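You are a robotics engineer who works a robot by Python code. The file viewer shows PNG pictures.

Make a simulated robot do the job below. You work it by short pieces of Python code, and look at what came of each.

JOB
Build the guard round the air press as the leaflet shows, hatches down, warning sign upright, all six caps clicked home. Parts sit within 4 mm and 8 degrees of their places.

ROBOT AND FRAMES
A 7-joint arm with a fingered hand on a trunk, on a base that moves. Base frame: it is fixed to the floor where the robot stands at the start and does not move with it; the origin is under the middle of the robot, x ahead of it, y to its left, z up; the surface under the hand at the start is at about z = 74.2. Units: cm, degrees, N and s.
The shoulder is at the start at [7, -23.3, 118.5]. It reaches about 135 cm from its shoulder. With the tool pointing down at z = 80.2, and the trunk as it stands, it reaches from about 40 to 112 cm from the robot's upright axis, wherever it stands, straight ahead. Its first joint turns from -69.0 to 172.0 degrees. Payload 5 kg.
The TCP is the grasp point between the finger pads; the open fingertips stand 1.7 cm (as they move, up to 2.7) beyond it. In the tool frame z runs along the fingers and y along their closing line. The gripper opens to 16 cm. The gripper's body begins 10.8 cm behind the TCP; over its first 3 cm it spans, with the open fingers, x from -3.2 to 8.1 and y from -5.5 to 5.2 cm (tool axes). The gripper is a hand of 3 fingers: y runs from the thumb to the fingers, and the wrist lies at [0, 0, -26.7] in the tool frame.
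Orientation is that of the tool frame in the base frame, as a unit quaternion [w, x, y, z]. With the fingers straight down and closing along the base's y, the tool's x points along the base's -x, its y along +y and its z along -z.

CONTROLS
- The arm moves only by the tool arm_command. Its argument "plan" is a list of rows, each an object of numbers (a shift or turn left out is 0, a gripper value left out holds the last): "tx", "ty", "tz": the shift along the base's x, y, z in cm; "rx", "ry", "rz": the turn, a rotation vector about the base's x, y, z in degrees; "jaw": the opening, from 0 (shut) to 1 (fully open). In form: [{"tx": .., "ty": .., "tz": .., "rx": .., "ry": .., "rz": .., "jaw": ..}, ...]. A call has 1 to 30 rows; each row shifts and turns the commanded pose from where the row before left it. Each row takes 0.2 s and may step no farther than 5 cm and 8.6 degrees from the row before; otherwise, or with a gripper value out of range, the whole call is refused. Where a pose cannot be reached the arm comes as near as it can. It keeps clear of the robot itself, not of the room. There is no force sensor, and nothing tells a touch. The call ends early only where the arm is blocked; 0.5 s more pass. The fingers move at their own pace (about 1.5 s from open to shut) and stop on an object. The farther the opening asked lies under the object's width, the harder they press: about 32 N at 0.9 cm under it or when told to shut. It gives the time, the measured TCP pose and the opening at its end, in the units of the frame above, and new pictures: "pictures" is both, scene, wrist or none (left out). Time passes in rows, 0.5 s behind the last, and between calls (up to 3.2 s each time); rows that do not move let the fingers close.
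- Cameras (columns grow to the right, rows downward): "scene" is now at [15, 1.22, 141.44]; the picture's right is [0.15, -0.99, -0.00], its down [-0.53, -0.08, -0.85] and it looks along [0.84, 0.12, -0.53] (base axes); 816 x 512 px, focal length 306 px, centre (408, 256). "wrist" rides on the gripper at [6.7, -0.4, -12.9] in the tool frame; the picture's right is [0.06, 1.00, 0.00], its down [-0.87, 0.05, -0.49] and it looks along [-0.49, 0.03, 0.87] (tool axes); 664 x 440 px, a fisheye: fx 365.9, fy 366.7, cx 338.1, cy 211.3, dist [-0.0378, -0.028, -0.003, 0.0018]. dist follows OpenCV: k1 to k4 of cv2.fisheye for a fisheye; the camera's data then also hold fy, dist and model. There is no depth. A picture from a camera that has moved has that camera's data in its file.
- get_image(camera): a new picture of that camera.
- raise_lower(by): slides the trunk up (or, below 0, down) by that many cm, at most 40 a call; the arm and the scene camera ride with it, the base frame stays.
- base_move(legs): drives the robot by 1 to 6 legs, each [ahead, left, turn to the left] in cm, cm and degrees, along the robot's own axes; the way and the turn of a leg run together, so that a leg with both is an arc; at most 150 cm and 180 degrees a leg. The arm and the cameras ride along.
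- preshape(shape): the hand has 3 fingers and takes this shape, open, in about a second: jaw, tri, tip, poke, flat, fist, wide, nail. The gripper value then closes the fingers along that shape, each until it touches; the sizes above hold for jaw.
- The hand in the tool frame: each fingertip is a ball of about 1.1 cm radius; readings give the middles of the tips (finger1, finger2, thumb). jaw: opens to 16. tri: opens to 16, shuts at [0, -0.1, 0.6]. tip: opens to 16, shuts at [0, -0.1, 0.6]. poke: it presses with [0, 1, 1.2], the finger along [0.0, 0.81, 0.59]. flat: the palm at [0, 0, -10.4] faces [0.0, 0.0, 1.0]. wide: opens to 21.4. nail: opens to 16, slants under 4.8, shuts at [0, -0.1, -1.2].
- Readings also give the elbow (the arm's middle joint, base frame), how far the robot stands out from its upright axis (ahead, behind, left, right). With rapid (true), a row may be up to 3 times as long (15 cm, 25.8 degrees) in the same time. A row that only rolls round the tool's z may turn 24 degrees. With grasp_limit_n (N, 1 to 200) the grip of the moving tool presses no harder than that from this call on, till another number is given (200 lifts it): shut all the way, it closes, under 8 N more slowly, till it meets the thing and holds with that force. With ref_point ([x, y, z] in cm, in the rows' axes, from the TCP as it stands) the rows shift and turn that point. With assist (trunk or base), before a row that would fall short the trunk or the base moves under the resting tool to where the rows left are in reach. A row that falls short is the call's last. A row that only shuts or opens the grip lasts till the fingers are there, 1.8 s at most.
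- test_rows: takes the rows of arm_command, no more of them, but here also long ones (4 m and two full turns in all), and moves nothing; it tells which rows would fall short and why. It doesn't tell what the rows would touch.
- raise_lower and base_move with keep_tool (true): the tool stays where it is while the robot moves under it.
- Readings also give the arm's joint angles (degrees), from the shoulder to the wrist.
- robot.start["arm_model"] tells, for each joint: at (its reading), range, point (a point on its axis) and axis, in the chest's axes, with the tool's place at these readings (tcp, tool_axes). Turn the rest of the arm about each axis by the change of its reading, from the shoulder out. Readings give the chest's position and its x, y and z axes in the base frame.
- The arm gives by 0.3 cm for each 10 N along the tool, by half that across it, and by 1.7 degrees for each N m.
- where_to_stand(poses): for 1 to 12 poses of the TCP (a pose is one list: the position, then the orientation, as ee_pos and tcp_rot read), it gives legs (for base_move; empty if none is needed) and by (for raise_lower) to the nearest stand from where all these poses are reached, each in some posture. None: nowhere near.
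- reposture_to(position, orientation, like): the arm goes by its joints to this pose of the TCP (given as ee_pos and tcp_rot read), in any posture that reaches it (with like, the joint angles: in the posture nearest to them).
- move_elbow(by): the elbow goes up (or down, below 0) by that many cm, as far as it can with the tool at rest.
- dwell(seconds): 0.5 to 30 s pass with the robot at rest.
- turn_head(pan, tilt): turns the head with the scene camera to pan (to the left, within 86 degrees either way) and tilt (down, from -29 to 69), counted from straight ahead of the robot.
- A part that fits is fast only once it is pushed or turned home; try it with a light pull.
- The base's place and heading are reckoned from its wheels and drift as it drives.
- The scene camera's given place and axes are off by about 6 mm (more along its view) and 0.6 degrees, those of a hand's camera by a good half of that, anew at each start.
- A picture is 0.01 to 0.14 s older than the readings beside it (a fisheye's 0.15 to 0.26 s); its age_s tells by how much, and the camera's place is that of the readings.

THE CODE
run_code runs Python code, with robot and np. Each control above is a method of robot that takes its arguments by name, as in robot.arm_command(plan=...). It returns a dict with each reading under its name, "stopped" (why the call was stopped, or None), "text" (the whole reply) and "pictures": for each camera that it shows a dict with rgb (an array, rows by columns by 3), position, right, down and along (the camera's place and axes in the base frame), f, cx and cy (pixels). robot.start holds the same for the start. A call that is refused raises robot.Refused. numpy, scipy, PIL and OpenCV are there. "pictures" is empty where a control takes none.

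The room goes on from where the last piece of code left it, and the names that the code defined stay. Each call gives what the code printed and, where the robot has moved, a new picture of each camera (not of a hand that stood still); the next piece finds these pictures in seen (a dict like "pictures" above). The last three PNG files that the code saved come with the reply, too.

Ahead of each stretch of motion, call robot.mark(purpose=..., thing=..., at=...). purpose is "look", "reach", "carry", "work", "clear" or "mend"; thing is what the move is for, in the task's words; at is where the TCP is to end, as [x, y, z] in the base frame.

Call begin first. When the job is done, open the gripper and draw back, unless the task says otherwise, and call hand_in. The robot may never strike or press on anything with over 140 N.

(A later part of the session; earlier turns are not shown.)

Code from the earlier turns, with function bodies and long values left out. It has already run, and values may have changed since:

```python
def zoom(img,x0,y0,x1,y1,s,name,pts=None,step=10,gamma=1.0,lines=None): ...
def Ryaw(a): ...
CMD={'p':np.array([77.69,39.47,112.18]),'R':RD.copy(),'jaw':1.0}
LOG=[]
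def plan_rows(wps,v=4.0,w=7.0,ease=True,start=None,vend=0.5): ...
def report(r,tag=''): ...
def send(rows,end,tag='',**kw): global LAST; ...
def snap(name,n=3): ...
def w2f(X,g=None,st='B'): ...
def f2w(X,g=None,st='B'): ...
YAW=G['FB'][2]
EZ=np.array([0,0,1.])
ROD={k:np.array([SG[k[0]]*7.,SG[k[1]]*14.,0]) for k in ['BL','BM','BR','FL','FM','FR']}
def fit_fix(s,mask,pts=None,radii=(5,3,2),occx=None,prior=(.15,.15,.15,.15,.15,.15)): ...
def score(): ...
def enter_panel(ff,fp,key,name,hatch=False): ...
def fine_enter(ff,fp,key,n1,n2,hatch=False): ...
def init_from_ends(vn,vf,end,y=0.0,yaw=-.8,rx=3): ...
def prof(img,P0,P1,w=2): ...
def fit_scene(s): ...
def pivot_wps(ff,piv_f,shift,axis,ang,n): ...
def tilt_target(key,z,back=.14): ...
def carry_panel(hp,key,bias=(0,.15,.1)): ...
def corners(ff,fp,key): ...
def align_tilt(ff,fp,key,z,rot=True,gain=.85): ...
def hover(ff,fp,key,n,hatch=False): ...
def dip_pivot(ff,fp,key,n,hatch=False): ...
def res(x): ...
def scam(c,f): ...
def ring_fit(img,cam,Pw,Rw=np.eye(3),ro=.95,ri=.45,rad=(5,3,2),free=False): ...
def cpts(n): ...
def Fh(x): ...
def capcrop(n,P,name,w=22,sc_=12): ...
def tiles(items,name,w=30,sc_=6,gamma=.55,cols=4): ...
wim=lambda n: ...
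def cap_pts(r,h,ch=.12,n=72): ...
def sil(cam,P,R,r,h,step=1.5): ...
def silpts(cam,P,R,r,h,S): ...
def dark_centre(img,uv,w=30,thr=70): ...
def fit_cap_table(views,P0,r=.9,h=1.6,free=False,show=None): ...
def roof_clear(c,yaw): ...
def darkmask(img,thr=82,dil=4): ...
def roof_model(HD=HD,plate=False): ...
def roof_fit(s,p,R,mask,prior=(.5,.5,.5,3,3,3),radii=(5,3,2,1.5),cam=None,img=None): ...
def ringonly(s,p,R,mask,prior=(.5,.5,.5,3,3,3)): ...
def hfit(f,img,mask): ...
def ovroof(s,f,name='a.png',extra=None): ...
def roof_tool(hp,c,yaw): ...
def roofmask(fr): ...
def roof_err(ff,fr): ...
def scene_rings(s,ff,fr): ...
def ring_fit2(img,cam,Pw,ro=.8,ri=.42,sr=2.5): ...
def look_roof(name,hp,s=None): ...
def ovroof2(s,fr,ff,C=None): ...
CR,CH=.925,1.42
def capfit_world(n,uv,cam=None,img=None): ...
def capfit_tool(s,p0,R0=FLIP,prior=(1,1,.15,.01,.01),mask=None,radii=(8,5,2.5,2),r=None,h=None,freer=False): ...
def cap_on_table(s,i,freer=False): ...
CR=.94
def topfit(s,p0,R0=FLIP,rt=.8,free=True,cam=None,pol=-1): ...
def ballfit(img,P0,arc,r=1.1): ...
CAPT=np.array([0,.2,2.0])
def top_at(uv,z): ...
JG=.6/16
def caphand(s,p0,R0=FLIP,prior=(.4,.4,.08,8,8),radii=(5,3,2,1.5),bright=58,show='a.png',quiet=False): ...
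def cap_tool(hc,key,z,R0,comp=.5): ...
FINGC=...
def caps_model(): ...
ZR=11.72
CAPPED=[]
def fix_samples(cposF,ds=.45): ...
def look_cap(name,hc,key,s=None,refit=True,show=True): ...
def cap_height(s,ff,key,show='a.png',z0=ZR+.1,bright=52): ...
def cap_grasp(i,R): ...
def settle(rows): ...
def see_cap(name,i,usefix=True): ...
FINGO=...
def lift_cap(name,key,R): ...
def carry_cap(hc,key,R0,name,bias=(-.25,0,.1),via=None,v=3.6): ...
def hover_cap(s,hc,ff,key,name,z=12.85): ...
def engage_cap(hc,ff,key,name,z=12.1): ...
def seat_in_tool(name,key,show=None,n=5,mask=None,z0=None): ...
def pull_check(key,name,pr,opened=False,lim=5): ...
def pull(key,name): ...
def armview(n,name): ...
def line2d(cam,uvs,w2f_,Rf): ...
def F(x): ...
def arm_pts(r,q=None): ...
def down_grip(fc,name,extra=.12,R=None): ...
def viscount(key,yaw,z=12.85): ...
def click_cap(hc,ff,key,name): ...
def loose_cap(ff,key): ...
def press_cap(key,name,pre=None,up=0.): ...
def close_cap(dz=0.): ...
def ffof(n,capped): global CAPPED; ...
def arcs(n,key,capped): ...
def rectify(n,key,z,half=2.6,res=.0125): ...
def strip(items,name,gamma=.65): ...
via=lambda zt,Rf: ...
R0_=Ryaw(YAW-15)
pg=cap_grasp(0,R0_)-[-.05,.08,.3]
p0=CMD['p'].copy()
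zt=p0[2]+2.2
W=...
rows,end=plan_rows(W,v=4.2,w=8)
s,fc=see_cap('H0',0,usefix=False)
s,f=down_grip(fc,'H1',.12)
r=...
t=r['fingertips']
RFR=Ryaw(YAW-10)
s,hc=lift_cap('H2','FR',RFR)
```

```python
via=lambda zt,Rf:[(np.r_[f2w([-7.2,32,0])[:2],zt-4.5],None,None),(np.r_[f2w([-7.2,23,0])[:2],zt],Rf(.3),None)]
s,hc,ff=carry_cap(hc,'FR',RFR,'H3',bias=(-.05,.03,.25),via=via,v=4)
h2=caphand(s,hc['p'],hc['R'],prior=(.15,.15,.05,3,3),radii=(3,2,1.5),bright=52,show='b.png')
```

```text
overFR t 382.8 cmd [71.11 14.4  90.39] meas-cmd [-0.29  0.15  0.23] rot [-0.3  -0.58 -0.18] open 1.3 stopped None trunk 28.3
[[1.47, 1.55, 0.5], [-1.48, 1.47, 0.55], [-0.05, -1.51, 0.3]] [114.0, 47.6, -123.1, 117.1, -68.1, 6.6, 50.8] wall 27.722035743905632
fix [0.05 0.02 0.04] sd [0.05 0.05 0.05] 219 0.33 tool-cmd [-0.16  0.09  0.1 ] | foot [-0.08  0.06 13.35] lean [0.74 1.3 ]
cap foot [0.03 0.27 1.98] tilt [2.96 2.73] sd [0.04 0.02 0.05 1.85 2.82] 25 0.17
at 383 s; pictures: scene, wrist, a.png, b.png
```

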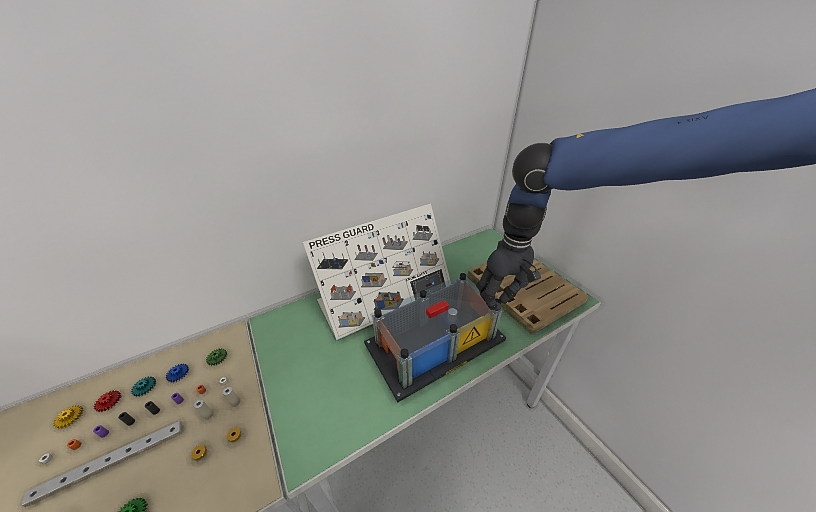

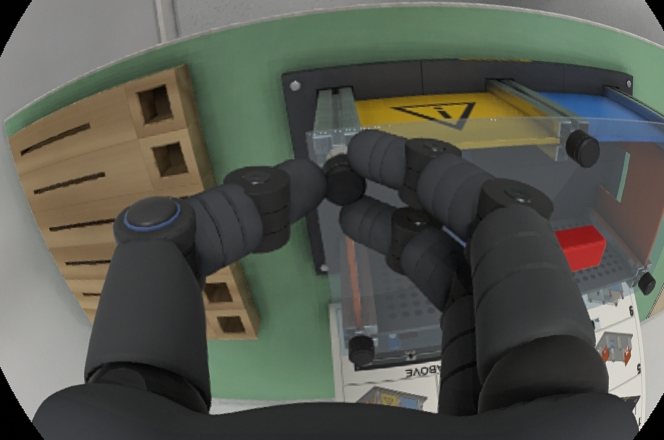

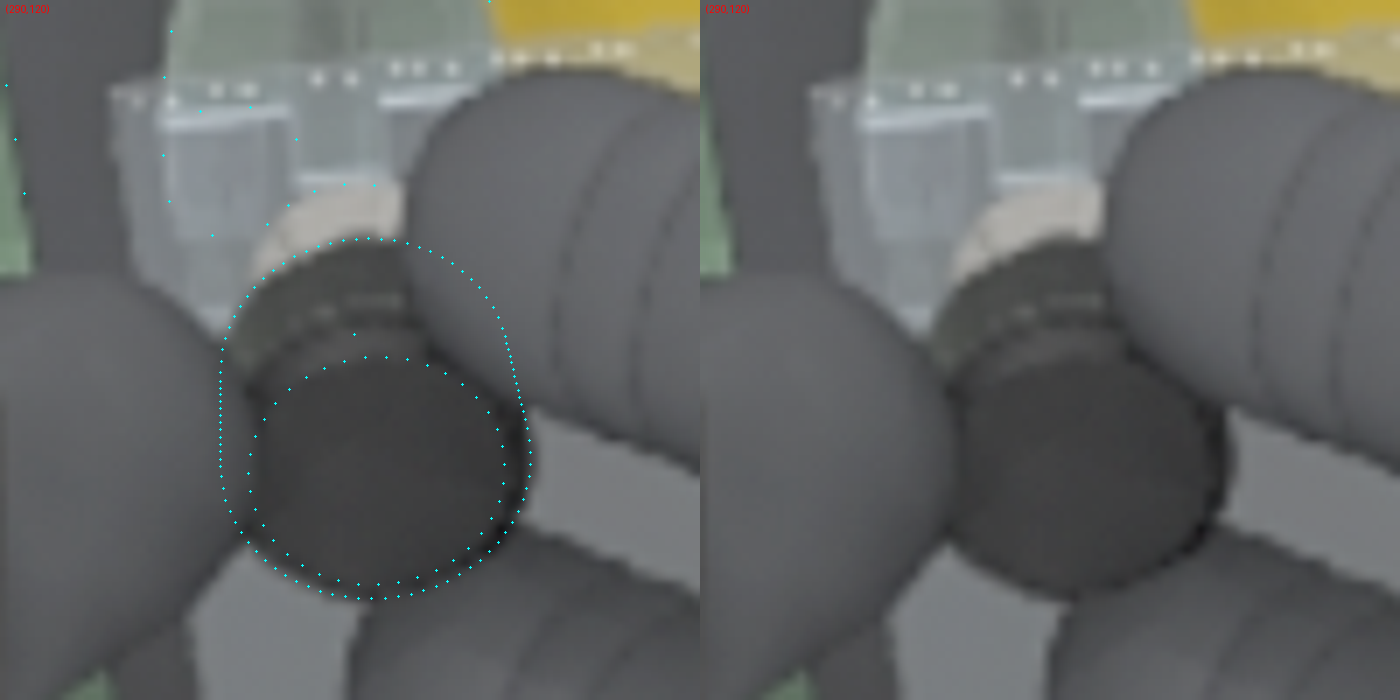

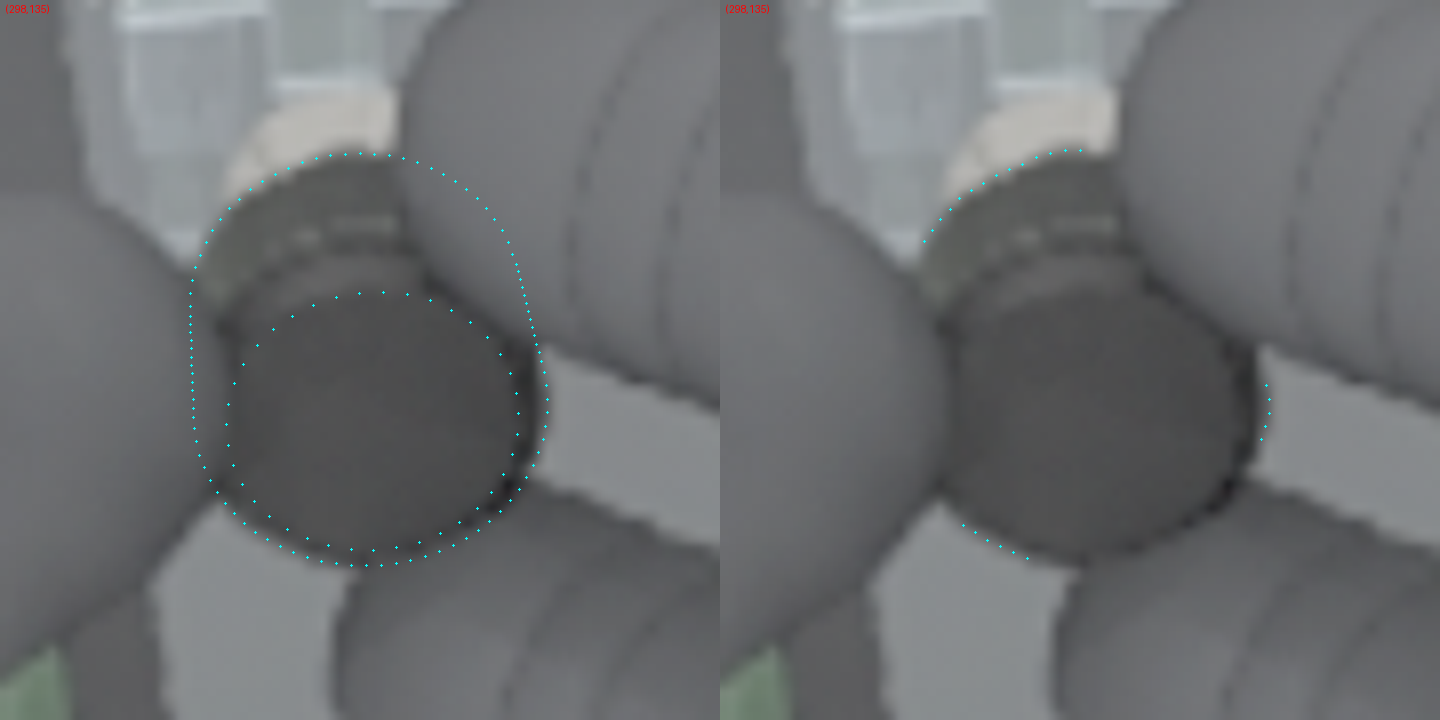

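```python
hc=h2
for k in ('FM','BR','BL'): cap_height(s,ff,k,None,z0=ZR)
s,hc,ff=hover_cap(s,hc,ff,'FR','H4',z=12.9)
assert np.hypot(*ff['e'][:2])<.2 and ff['e'][2]>12.62
s,hc,ff=engage_cap(hc,ff,'FR','H5',z=12.15)
```

```text
FM cap offset [0.04 0.   0.02] 102
BR cap offset [ 0.02 -0.03  0.06] 90
BL cap offset [0.   0.   0.05] 94
err [-0.08  0.07 13.36]
hover t 383.6 cmd [71.2  14.34 89.92] meas-cmd [-0.23  0.1   0.21] rot [-0.3  -0.58 -0.18] open 1.3 stopped None trunk 28.3
[[1.47, 1.55, 0.5], [-1.48, 1.47, 0.55], [-0.05, -1.51, 0.3]]
fix [-0.06  0.12 -0.07] sd [0.05 0.04 0.05] 216 0.28 tool-cmd [-0.1   0.12  0.24] | foot [ 0.06  0.02 13.04] lean [1.56 1.88]
engage t 384.9 cmd [71.15 14.31 89.04] meas-cmd [-0.09  0.02  0.17] rot [-0.3  -0.58 -0.18] open 1.31 stopped None trunk 28.3
[[1.47, 1.55, 0.5], [-1.48, 1.47, 0.55], [-0.05, -1.51, 0.3]]
fix [-0.02 -0.    0.02] sd [0.05 0.04 0.05] 209 0.3 tool-cmd [-0.09  0.17  0.23] | foot [ 0.03  0.05 12.13] lean [1.58 1.95]
at 385 s; pictures: scene, wrist, a.png
```

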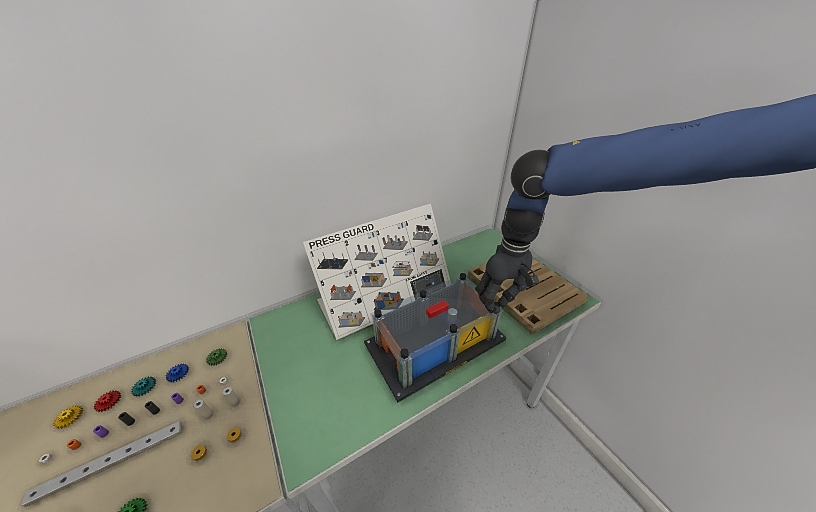

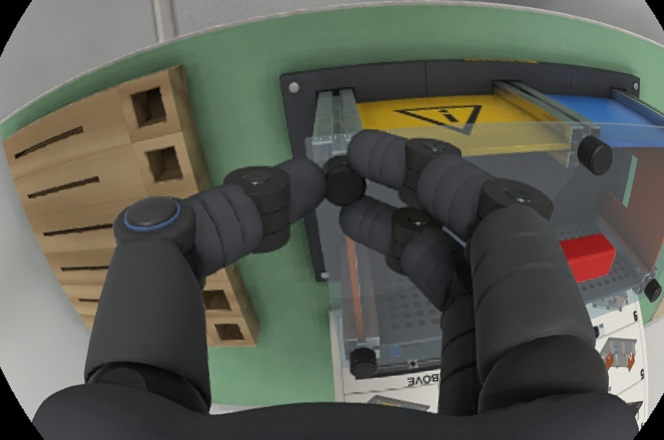

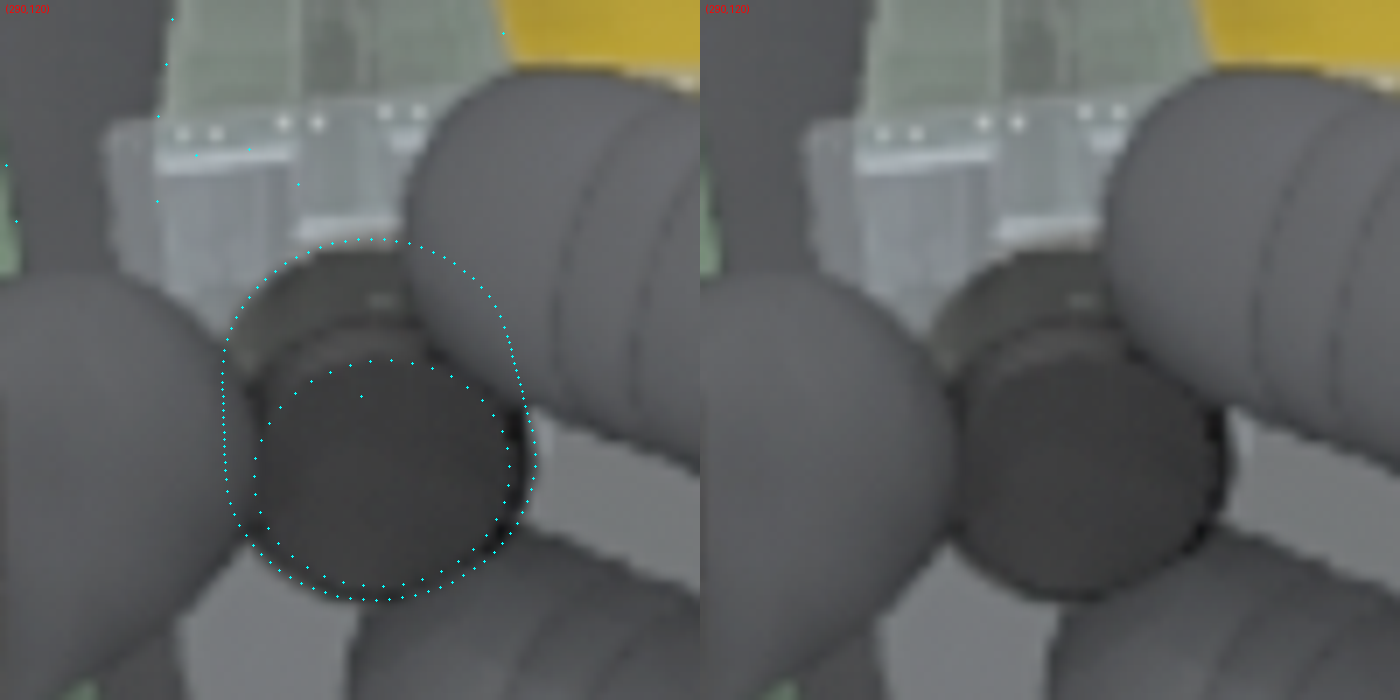

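```python
import inspect
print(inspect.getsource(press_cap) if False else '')
print(CMD)
loose_cap(ff,'FR'); pr,x=press_cap('FR','H6')
```

```text
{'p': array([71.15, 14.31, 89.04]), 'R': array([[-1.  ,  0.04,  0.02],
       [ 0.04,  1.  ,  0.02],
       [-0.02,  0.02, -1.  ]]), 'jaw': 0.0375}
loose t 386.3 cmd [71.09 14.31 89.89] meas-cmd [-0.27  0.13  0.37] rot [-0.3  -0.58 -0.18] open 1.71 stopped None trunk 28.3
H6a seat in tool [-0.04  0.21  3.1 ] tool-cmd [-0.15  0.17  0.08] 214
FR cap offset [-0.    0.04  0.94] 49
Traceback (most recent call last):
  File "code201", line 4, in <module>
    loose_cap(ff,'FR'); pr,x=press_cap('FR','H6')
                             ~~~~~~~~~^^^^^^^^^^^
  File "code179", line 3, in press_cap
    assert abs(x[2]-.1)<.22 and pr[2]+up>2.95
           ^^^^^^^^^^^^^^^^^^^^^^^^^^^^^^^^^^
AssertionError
at 386 s; pictures: scene, wrist, c.png
```

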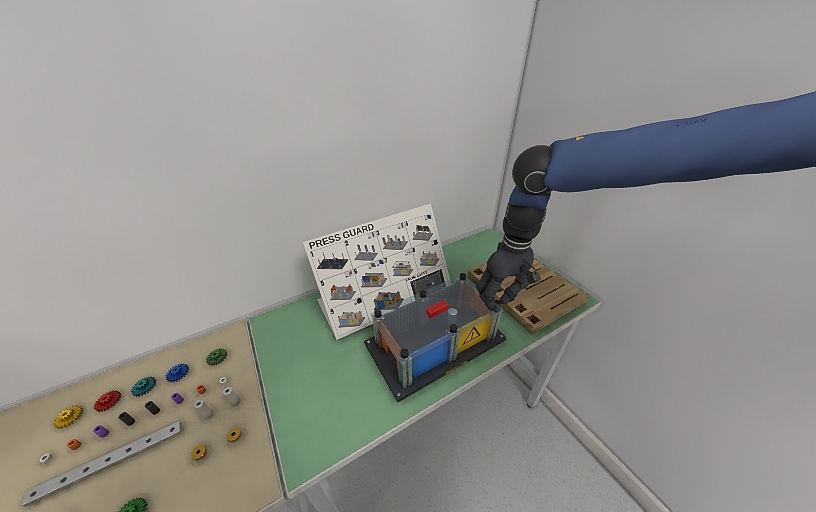

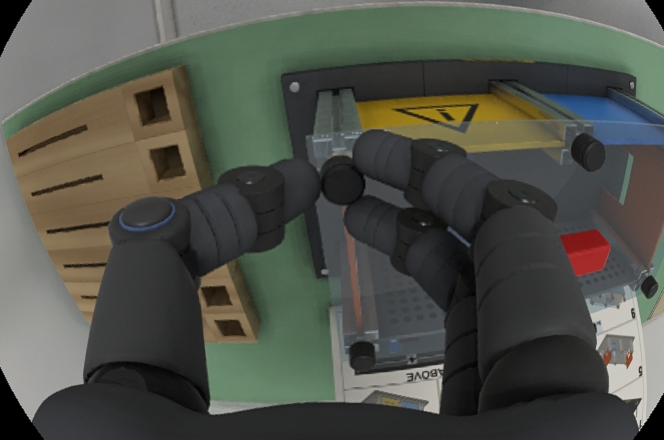

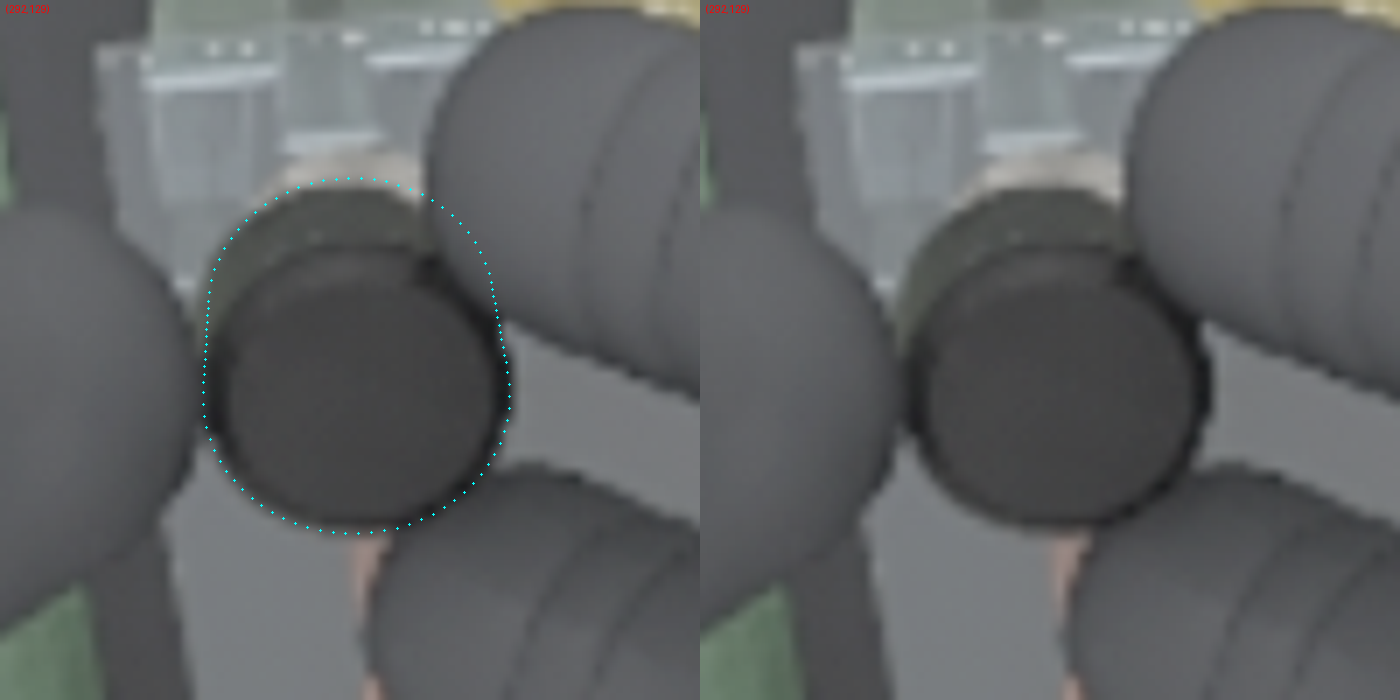

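```python
print(CR,CH,JG,JG*16,ZR,ROD['FR'])
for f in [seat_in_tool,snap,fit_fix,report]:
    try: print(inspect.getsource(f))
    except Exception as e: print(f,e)
r=robot.get_image(camera='wrist');print(r['text'])
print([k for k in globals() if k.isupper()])
```

```text
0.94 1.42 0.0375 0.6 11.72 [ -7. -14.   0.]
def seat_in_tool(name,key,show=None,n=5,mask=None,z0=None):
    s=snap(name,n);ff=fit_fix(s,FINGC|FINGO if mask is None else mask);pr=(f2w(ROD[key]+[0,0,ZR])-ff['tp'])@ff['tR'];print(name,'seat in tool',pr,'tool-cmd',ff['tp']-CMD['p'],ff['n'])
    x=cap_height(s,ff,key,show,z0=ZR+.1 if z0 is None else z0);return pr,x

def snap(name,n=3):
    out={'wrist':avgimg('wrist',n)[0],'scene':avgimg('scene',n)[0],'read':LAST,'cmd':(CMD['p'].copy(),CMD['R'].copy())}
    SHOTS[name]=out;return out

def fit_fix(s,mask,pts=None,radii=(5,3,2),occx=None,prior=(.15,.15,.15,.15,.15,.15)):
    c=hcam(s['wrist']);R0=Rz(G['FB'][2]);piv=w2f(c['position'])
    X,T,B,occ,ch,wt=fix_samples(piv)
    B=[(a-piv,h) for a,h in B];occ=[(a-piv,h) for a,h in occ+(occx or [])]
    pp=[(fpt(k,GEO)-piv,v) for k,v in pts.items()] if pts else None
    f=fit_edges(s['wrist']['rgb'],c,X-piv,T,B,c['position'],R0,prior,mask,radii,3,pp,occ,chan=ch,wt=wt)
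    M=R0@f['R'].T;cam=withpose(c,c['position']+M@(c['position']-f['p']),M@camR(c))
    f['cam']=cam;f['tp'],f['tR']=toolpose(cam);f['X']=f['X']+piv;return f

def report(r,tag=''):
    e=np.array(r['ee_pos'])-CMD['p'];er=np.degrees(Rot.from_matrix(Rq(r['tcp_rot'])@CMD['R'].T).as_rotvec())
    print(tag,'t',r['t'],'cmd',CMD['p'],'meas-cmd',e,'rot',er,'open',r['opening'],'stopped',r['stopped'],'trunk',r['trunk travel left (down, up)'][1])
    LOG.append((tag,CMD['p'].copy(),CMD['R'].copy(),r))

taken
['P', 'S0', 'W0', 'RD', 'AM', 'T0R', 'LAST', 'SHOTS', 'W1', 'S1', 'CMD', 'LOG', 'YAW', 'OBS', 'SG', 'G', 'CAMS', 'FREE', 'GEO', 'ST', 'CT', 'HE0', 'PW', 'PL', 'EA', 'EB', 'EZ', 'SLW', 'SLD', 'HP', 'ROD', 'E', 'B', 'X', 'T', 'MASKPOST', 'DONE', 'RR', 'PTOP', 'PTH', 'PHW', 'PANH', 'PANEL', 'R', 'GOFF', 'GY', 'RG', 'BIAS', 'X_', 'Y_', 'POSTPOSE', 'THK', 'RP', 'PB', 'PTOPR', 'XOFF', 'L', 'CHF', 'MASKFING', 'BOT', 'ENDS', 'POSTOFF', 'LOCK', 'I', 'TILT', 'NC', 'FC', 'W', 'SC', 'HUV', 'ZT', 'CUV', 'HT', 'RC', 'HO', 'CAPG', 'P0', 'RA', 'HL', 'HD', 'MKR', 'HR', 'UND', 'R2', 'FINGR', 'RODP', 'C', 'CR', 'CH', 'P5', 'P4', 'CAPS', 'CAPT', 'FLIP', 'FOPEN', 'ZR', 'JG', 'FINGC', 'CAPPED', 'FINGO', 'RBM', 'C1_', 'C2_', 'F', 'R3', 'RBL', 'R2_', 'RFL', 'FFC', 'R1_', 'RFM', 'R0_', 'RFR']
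at 386 s; pictures: none, as the robot has not moved
```

```python
for t,p,R_,r in LOG[-34:]:
    print(t,r['t'],np.round(p,2),np.round(np.array(r['ee_pos'])-p,2),r['opening'],r['fingertips'])
s=snap('H6x',5);zoom(s['wrist']['rgb'],262,110,422,270,6,'z.png')
```

```text
down 332.1 [79.1  53.22 75.45] [0.11 0.04 0.47] 2.81 [[1.44, 2.48, 0.67], [-1.46, 2.43, 0.67], [0.08, -2.57, 0.55]]
grip 333.4 [79.1  53.22 75.42] [-0.02  0.16  0.39] 1.28 [[1.5, 1.51, 0.55], [-1.5, 1.37, 0.52], [-0.02, -1.47, 0.35]]
lift 334.8 [79.1  53.22 79.42] [-0.1  -0.03  0.29] 1.27 [[1.5, 1.51, 0.55], [-1.5, 1.37, 0.52], [-0.02, -1.47, 0.35]]
overFL 337.4 [67.31 42.1  90.33] [-0.05  0.09  0.45] 1.27 [[1.5, 1.51, 0.55], [-1.5, 1.37, 0.52], [-0.02, -1.47, 0.35]]
hover 338.4 [67.14 42.01 89.38] [-0.09 -0.04  0.35] 1.16 [[1.5, 1.51, 0.55], [-1.46, 1.48, 0.63], [-0.03, -1.37, 0.34]]
engage 339.3 [67.14 42.02 88.85] [0.06 0.04 0.23] 1.15 [[1.5, 1.51, 0.55], [-1.59, 1.43, 0.42], [-0.03, -1.37, 0.34]]
loose 341.0 [67.17 42.   89.72] [-0.03  0.15  0.29] 1.7 [[1.51, 1.85, 0.58], [-1.54, 1.87, 0.63], [0.0, -1.94, 0.49]]
click 342.9 [67.17 42.   88.43] [-0.11  0.19  1.29] 0.02 [[1.47, 0.7, 0.59], [-1.49, 0.79, 0.7], [-0.01, -1.08, 0.41]]
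reopen 344.6 [67.17 42.02 88.5 ] [-0.2   0.04  0.39] 1.97 [[1.52, 2.0, 0.57], [-1.5, 1.96, 0.6], [0.05, -2.15, 0.53]]
light 346.1 [67.17 42.02 88.5 ] [-0.14  0.05  0.47] 1.21 [[1.48, 1.34, 0.58], [-1.47, 1.68, 0.56], [-0.03, -1.54, 0.39]]
pull 347.4 [67.17 42.02 89.4 ] [0.   0.11 0.26] 0.99 [[1.5, 1.26, 0.64], [-1.52, 1.41, 0.45], [-0.03, -1.54, 0.39]]
precap 349.7 [63.36 57.55 79.52] [-0.15 -0.03  0.41] 2.83 [[1.44, 2.42, 0.61], [-1.49, 2.45, 0.66], [-0.05, -2.66, 0.51]]
down 350.7 [63.35 57.65 75.32] [0.01 0.15 0.44] 2.89 [[1.44, 2.42, 0.61], [-1.49, 2.45, 0.66], [-0.02, -2.56, 0.37]]
grip 351.9 [63.35 57.65 75.32] [0.06 0.17 0.42] 2.15 [[1.57, 1.69, 0.47], [-1.46, 1.79, 0.48], [0.02, -1.96, 0.22]]
lift 353.2 [63.35 57.65 79.32] [-0.1  -0.05  0.22] 0.86 [[1.47, 1.44, 0.57], [-1.46, 1.39, 0.61], [0.0, -1.5, 0.41]]
down 354.5 [63.3  57.56 75.39] [-0.1  -0.01  0.58] 1.93 [[1.55, 2.0, 0.59], [-1.43, 2.02, 0.63], [-0.01, -2.13, 0.47]]
grip 355.5 [63.3  57.56 75.39] [-0.12 -0.03  0.54] 1.01 [[1.52, 1.42, 0.63], [-1.54, 1.38, 0.57], [-0.09, -1.6, 0.32]]
lift 357.3 [63.3  57.56 79.39] [0.   0.16 0.25] 1.0 [[1.52, 1.42, 0.63], [-1.54, 1.38, 0.57], [-0.09, -1.6, 0.32]]
overFM 360.3 [69.16 28.29 90.29] [-0.02  0.06  0.38] 1.0 [[1.52, 1.42, 0.63], [-1.54, 1.38, 0.57], [-0.09, -1.6, 0.32]]
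hover 361.0 [69.02 28.38 89.75] [-0.19  0.07  0.26] 1.0 [[1.52, 1.42, 0.63], [-1.54, 1.38, 0.57], [-0.09, -1.6, 0.32]]
engage 362.2 [69.15 28.36 88.96] [-0.2   0.02  0.32] 0.74 [[1.48, 1.27, 0.61], [-1.52, 1.29, 0.6], [0.01, -1.59, 0.43]]
loose 363.8 [69.18 28.28 89.75] [-0.16  0.13  0.22] 1.69 [[1.54, 1.89, 0.66], [-1.5, 1.85, 0.58], [0.0, -2.07, 0.56]]
click 365.6 [69.18 28.28 88.59] [-0.09  0.03  1.1 ] 0.0 [[1.5, 0.78, 0.59], [-1.49, 0.84, 0.6], [0.02, -1.04, 0.49]]
reopen 367.5 [69.15 28.22 88.66] [-0.08  0.02  0.3 ] 1.93 [[1.54, 1.98, 0.57], [-1.53, 2.03, 0.67], [0.02, -2.23, 0.57]]
light 369.0 [69.15 28.22 88.66] [-0.08  0.05  0.28] 1.05 [[1.5, 1.46, 0.61], [-1.47, 1.49, 0.62], [-0.03, -1.56, 0.49]]
pull 370.3 [69.15 28.22 89.56] [-0.2   0.13  0.23] 0.72 [[1.51, 1.12, 0.49], [-1.43, 1.09, 0.51], [0.0, -1.29, 0.36]]
precap 373.3 [63.81 66.23 79.47] [-0.23 -0.    0.38] 2.87 [[1.48, 2.54, 0.64], [-1.51, 2.33, 0.62], [-0.05, -2.69, 0.5]]
down 374.4 [63.92 66.18 75.3 ] [-0.18  0.15  0.56] 2.94 [[1.49, 2.41, 0.66], [-1.51, 2.33, 0.62], [0.01, -2.62, 0.41]]
grip 376.4 [63.92 66.18 75.3 ] [-0.12  0.05  0.37] 1.36 [[1.47, 1.55, 0.5], [-1.48, 1.47, 0.55], [-0.05, -1.51, 0.3]]
lift 378.2 [63.92 66.18 79.3 ] [-0.14  0.08  0.17] 1.31 [[1.47, 1.55, 0.5], [-1.48, 1.47, 0.55], [-0.05, -1.51, 0.3]]
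overFR 382.8 [71.11 14.4  90.39] [-0.29  0.15  0.23] 1.3 [[1.47, 1.55, 0.5], [-1.48, 1.47, 0.55], [-0.05, -1.51, 0.3]]
hover 383.6 [71.2  14.34 89.92] [-0.23  0.1   0.21] 1.3 [[1.47, 1.55, 0.5], [-1.48, 1.47, 0.55], [-0.05, -1.51, 0.3]]
engage 384.9 [71.15 14.31 89.04] [-0.09  0.02  0.17] 1.31 [[1.47, 1.55, 0.5], [-1.48, 1.47, 0.55], [-0.05, -1.51, 0.3]]
loose 386.3 [71.09 14.31 89.89] [-0.27  0.13  0.37] 1.71 [[1.49, 1.71, 0.56], [-1.5, 1.55, 0.56], [-0.05, -1.71, 0.31]]
at 386 s; pictures: z.png
```

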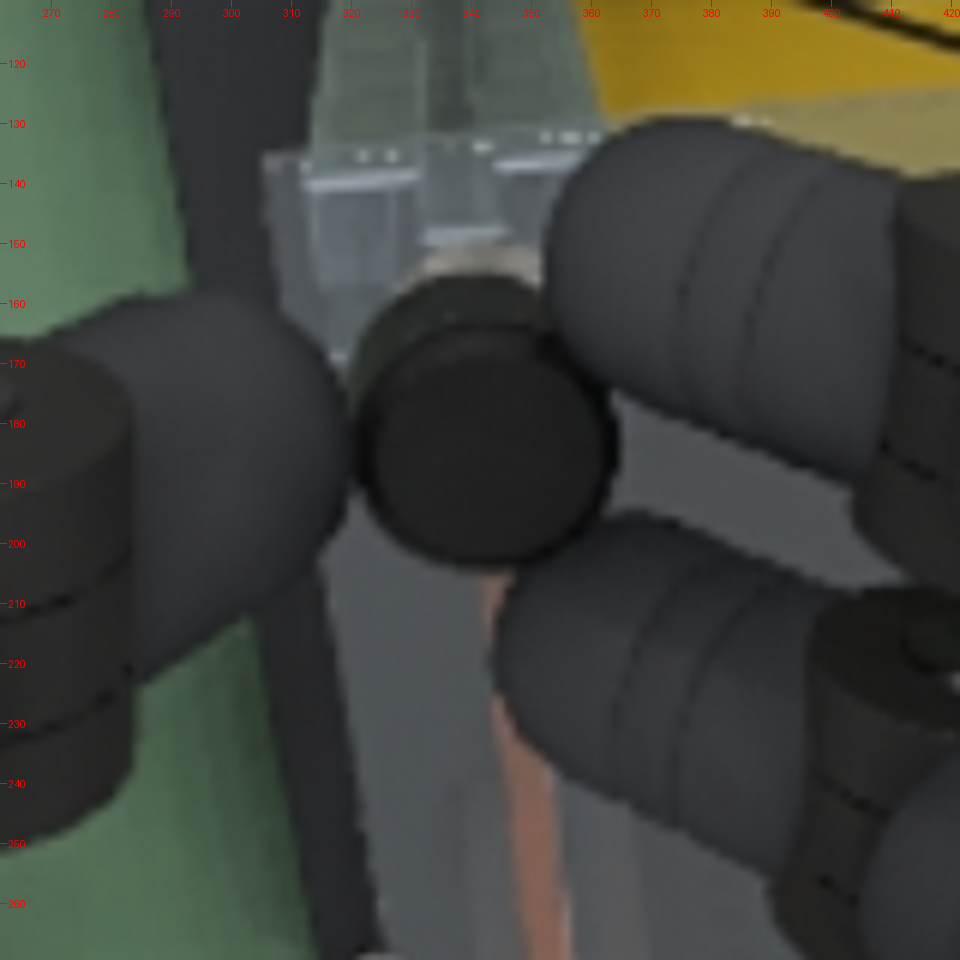

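```python
print(hc['p'],hc['R'])
h2=caphand(s,hc['p'],hc['R'],prior=(.15,.15,.05,3,3),radii=(3,2,1.5),bright=52,show='b.png')
ff2=fit_fix(s,FINGC|FINGO)
pw=ff2['tp']+ff2['tR']@h2['p'];print(w2f(pw)-ROD['FR'], ff2['tR']@h2['R'][:,2])
```

```text
[0.03 0.27 1.98] [[ 1.   -0.   -0.05]
 [ 0.   -1.    0.05]
 [-0.05 -0.05 -1.  ]]
cap foot [-0.06  0.19  1.99] tilt [ 4.23 -4.22] sd [0.04 0.02 0.05 1.45 1.96] 38 0.14
[-0.01 -0.03 12.84] [-0.1   0.06  0.99]
at 386 s; pictures: b.png
```

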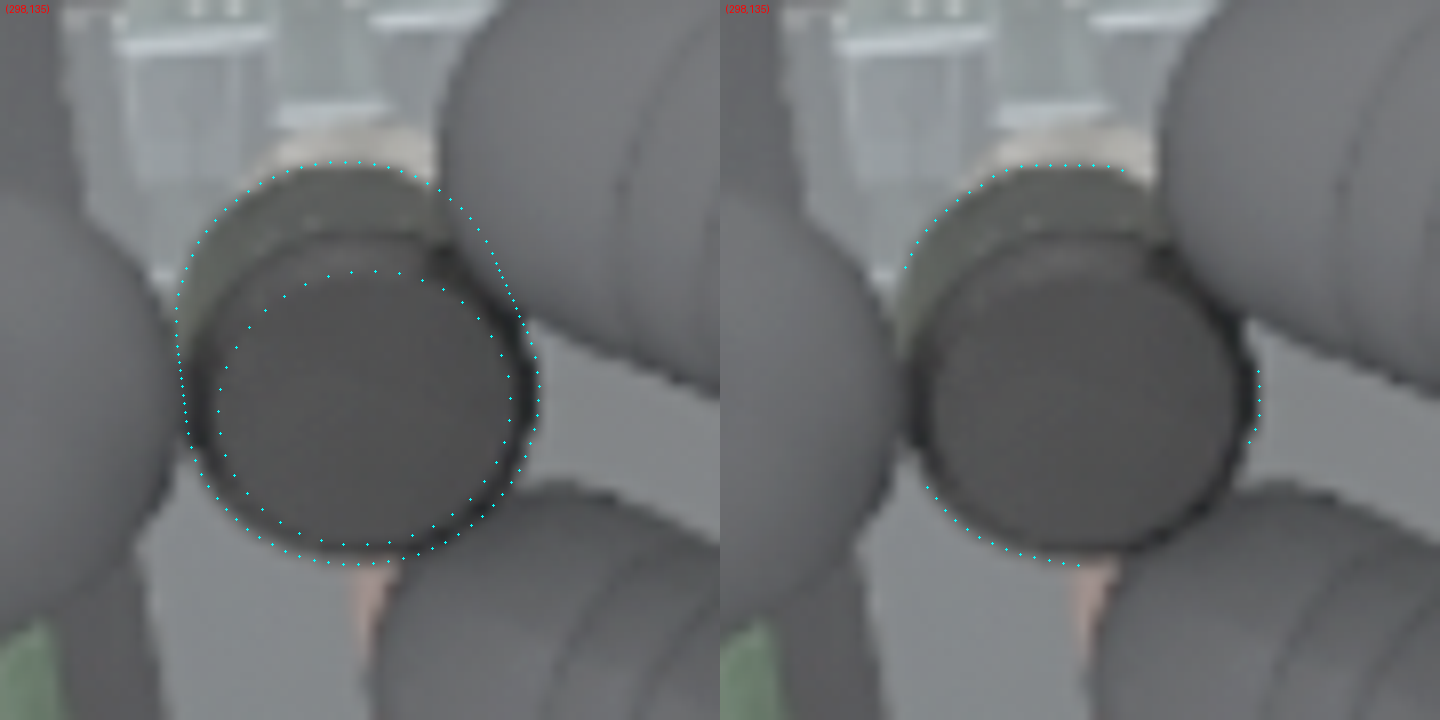

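```python
hc=h2;ff=ff2;ff['e']=w2f(pw)-ROD['FR']
robot.mark(purpose='mend',thing='cap',at=list(CMD['p']-.72*EZ))
s,hc,ff=engage_cap(hc,ff,'FR','H7',z=12.12)
h2=caphand(s,hc['p'],hc['R'],prior=(.15,.15,.1,3,3),radii=(3,2,1.5),bright=52,show='b.png')
pw=ff['tp']+ff['tR']@h2['p'];print(w2f(pw)-ROD['FR'], ff['tR']@h2['R'][:,2])
```

```text
engage t 387.4 cmd [71.1  14.34 89.17] meas-cmd [-0.12  0.19  0.26] rot [-0.29 -0.35 -0.17] open 1.71 stopped None trunk 28.3
[[1.49, 1.71, 0.56], [-1.5, 1.55, 0.56], [-0.05, -1.71, 0.31]]
fix [-0.03  0.   -0.01] sd [0.05 0.05 0.05] 205 0.3 tool-cmd [-0.1   0.13  0.25] | foot [ 0.05 -0.05 12.29] lean [-5.05  4.38]
cap foot [-0.06  0.19  1.98] tilt [ 4.39 -4.33] sd [0.05 0.02 0.08 1.39 1.8 ] 39 0.13
[ 0.04 -0.05 12.3 ] [-0.1   0.07  0.99]
at 387 s; pictures: scene, wrist, a.png, b.png
```

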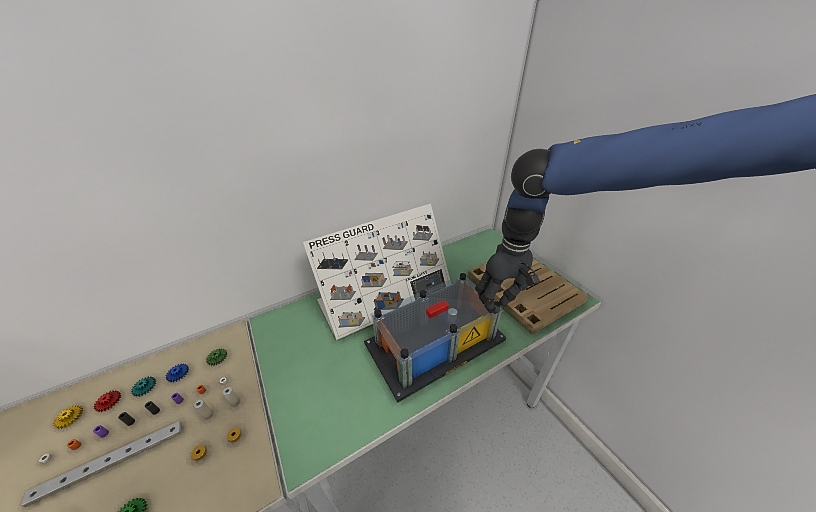

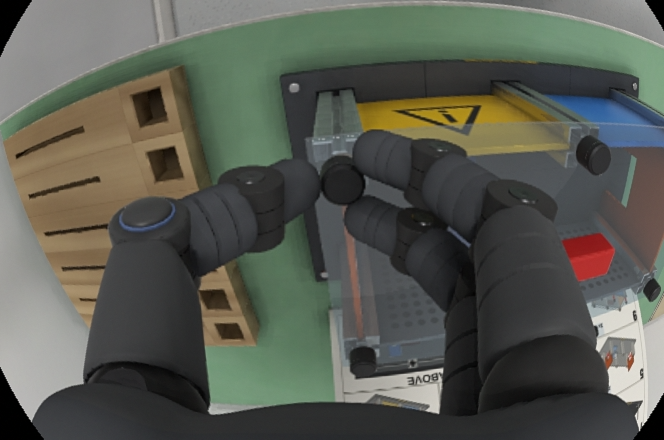

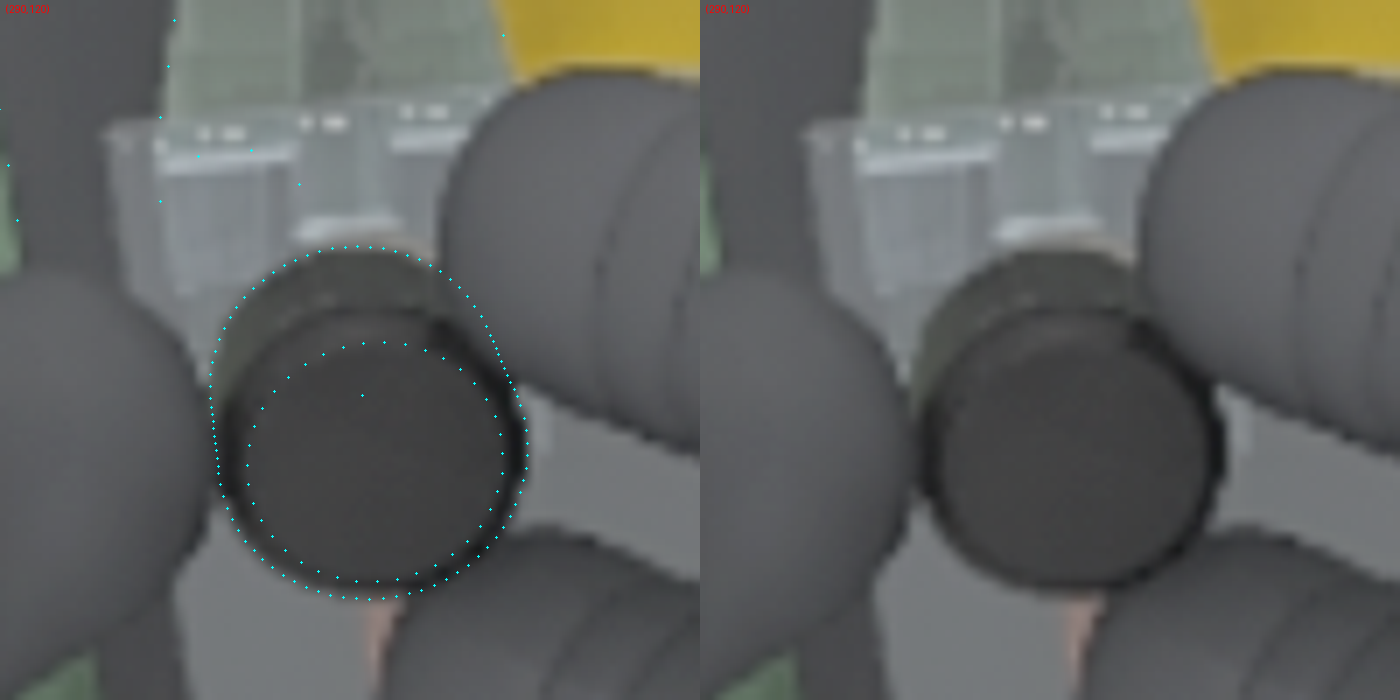

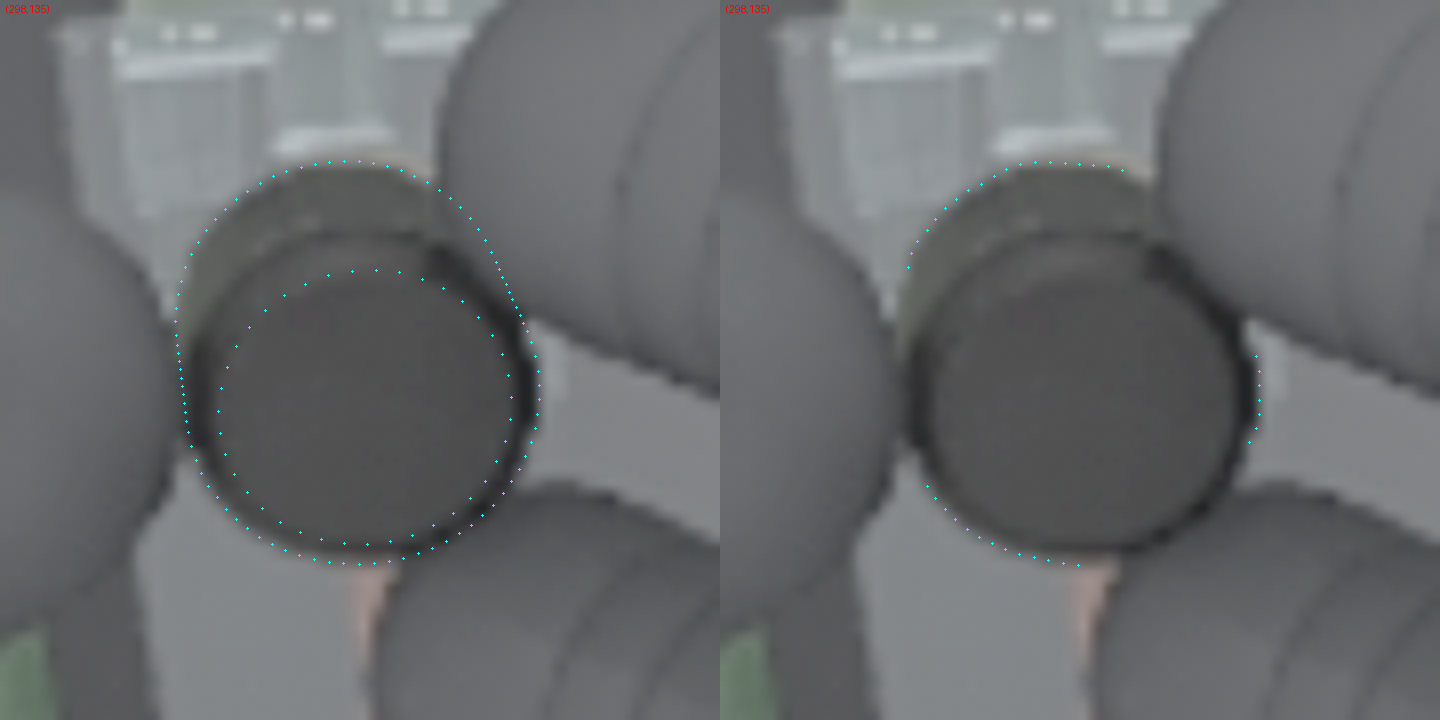

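```python
pr=(f2w(ROD['FR']+[0,0,ZR])-ff['tp'])@ff['tR'];print(pr)
up=3.3-pr[2];p0=CMD['p'].copy();d=CMD['R']@np.r_[pr[:2]-[0,.22],0];d[2]=0;print(up,d)
robot.mark(purpose='work',thing='cap',at=list(p0+(up-1.3)*EZ))
r=send([dict(tz=-.2),dict(jaw=2.3/16),dict(tx=0.),dict(tz=(up+.2)*.65,tx=d[0],ty=d[1]),dict(tz=(up+.2)*.35),dict(tx=0.)],dict(p=p0+up*EZ+d,jaw=2.3/16),'loose',grasp_limit_n=200);print(r['fingertips'])
pr,x=seat_in_tool('H8a','FR','c.png')
```

```text
[0.01 0.22 2.55]
0.7462792099468092 [-0.01  0.    0.  ]
loose t 389.1 cmd [71.09 14.34 89.92] meas-cmd [-0.23  0.13  0.23] rot [-0.3  -0.47 -0.17] open 2.23 stopped None trunk 28.3
[[1.48, 2.12, 0.6], [-1.51, 2.23, 0.6], [0.05, -2.31, 0.51]]
H8a seat in tool [0.02 0.2  3.3 ] tool-cmd [-0.1   0.14  0.25] 213
FR cap offset [ 0.03 -0.04  0.12] 94
at 389 s; pictures: scene, wrist, c.png
```

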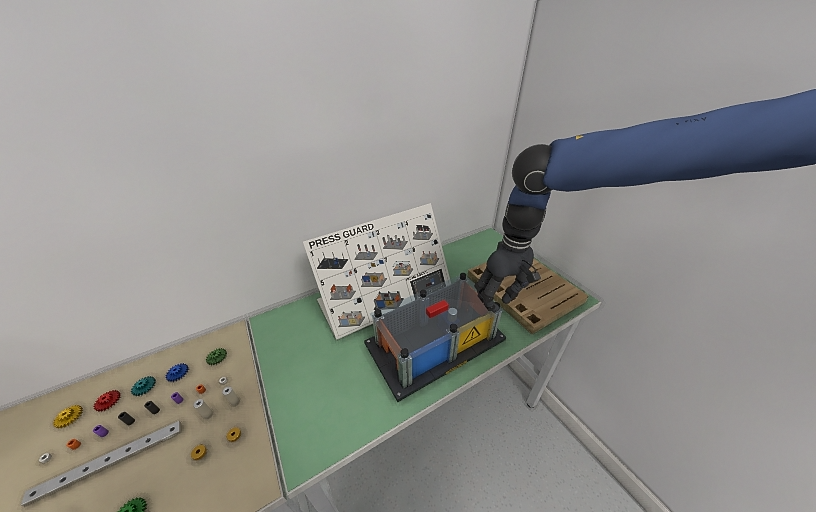

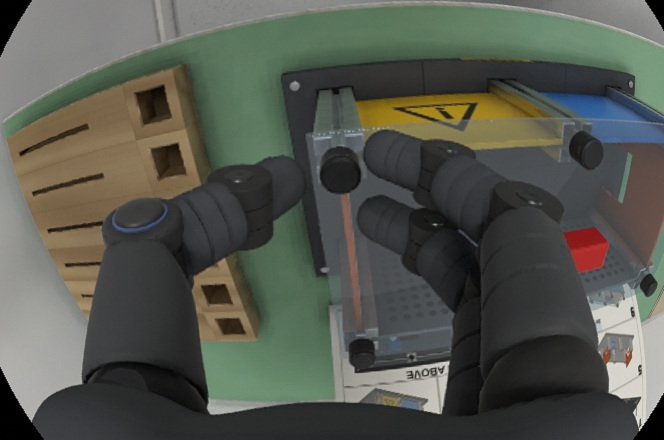

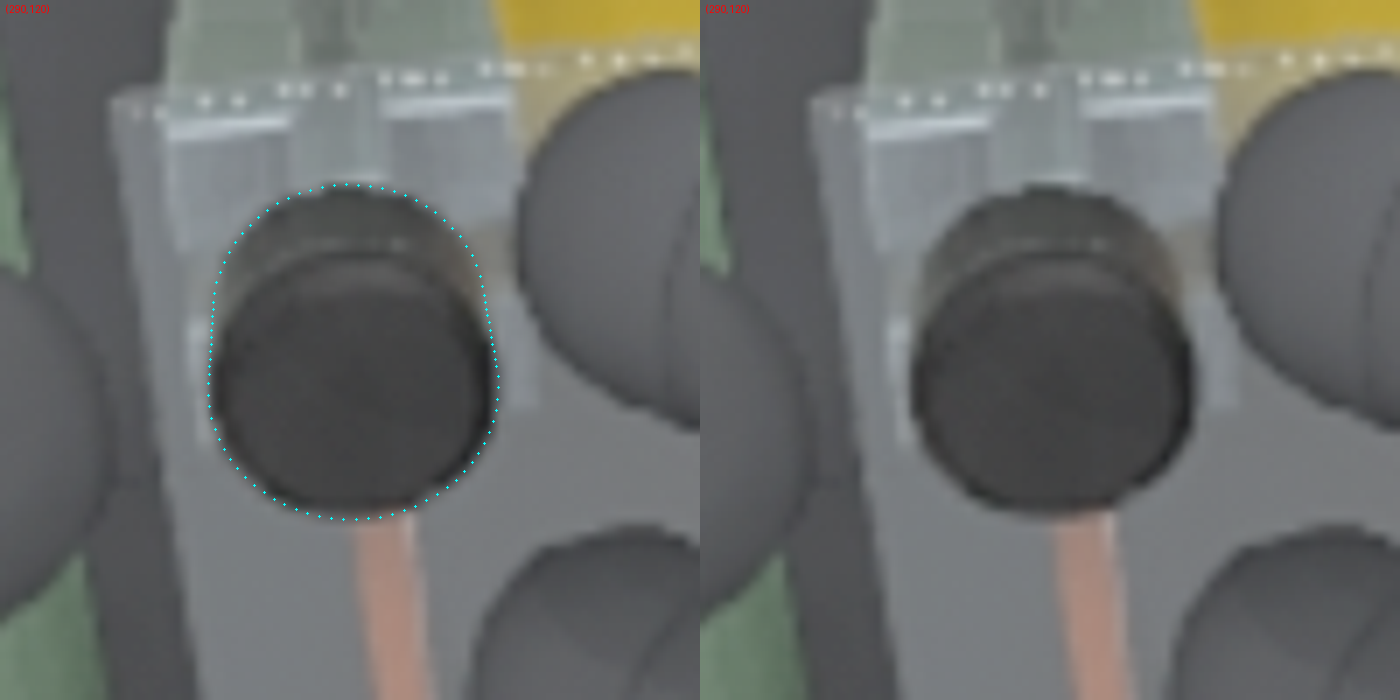

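```python
pr,x=press_cap('FR','H8',pre=(pr,x))
```

```text
click t 391.4 cmd [71.09 14.34 88.48] meas-cmd [-0.21 -0.04  1.44] rot [-0.19 -0.81 -0.06] open 0.01 stopped None trunk 28.3
[[1.51, 0.44, 0.54], [-1.46, 1.05, 0.62], [-0.06, -0.38, 0.21]]
H8b seat in tool [0.09 0.3  2.83] tool-cmd [-0.03  0.04  1.21] 205
FR cap offset [-0.   -0.   -0.04] 4
reopen t 393.3 cmd [71.07 14.32 88.55] meas-cmd [0.16 0.3  0.86] rot [ 0.38 -0.6   0.29] open 2.06 stopped None trunk 28.3
light t 399.1 cmd [71.07 14.32 88.55] meas-cmd [0.2  0.44 0.82] rot [ 0.61 -0.83  0.06] open 1.19 stopped None trunk 28.3
[[1.5, 2.2, 0.78], [-1.46, 1.9, 0.51], [-0.01, -0.94, 0.27]]
H8d seat in tool [ 0.27 -0.19  2.42] tool-cmd [0.2  0.51 0.75] 209
FR cap offset [0.   0.   0.39] 6
at 399 s; pictures: scene, wrist, b.png
```

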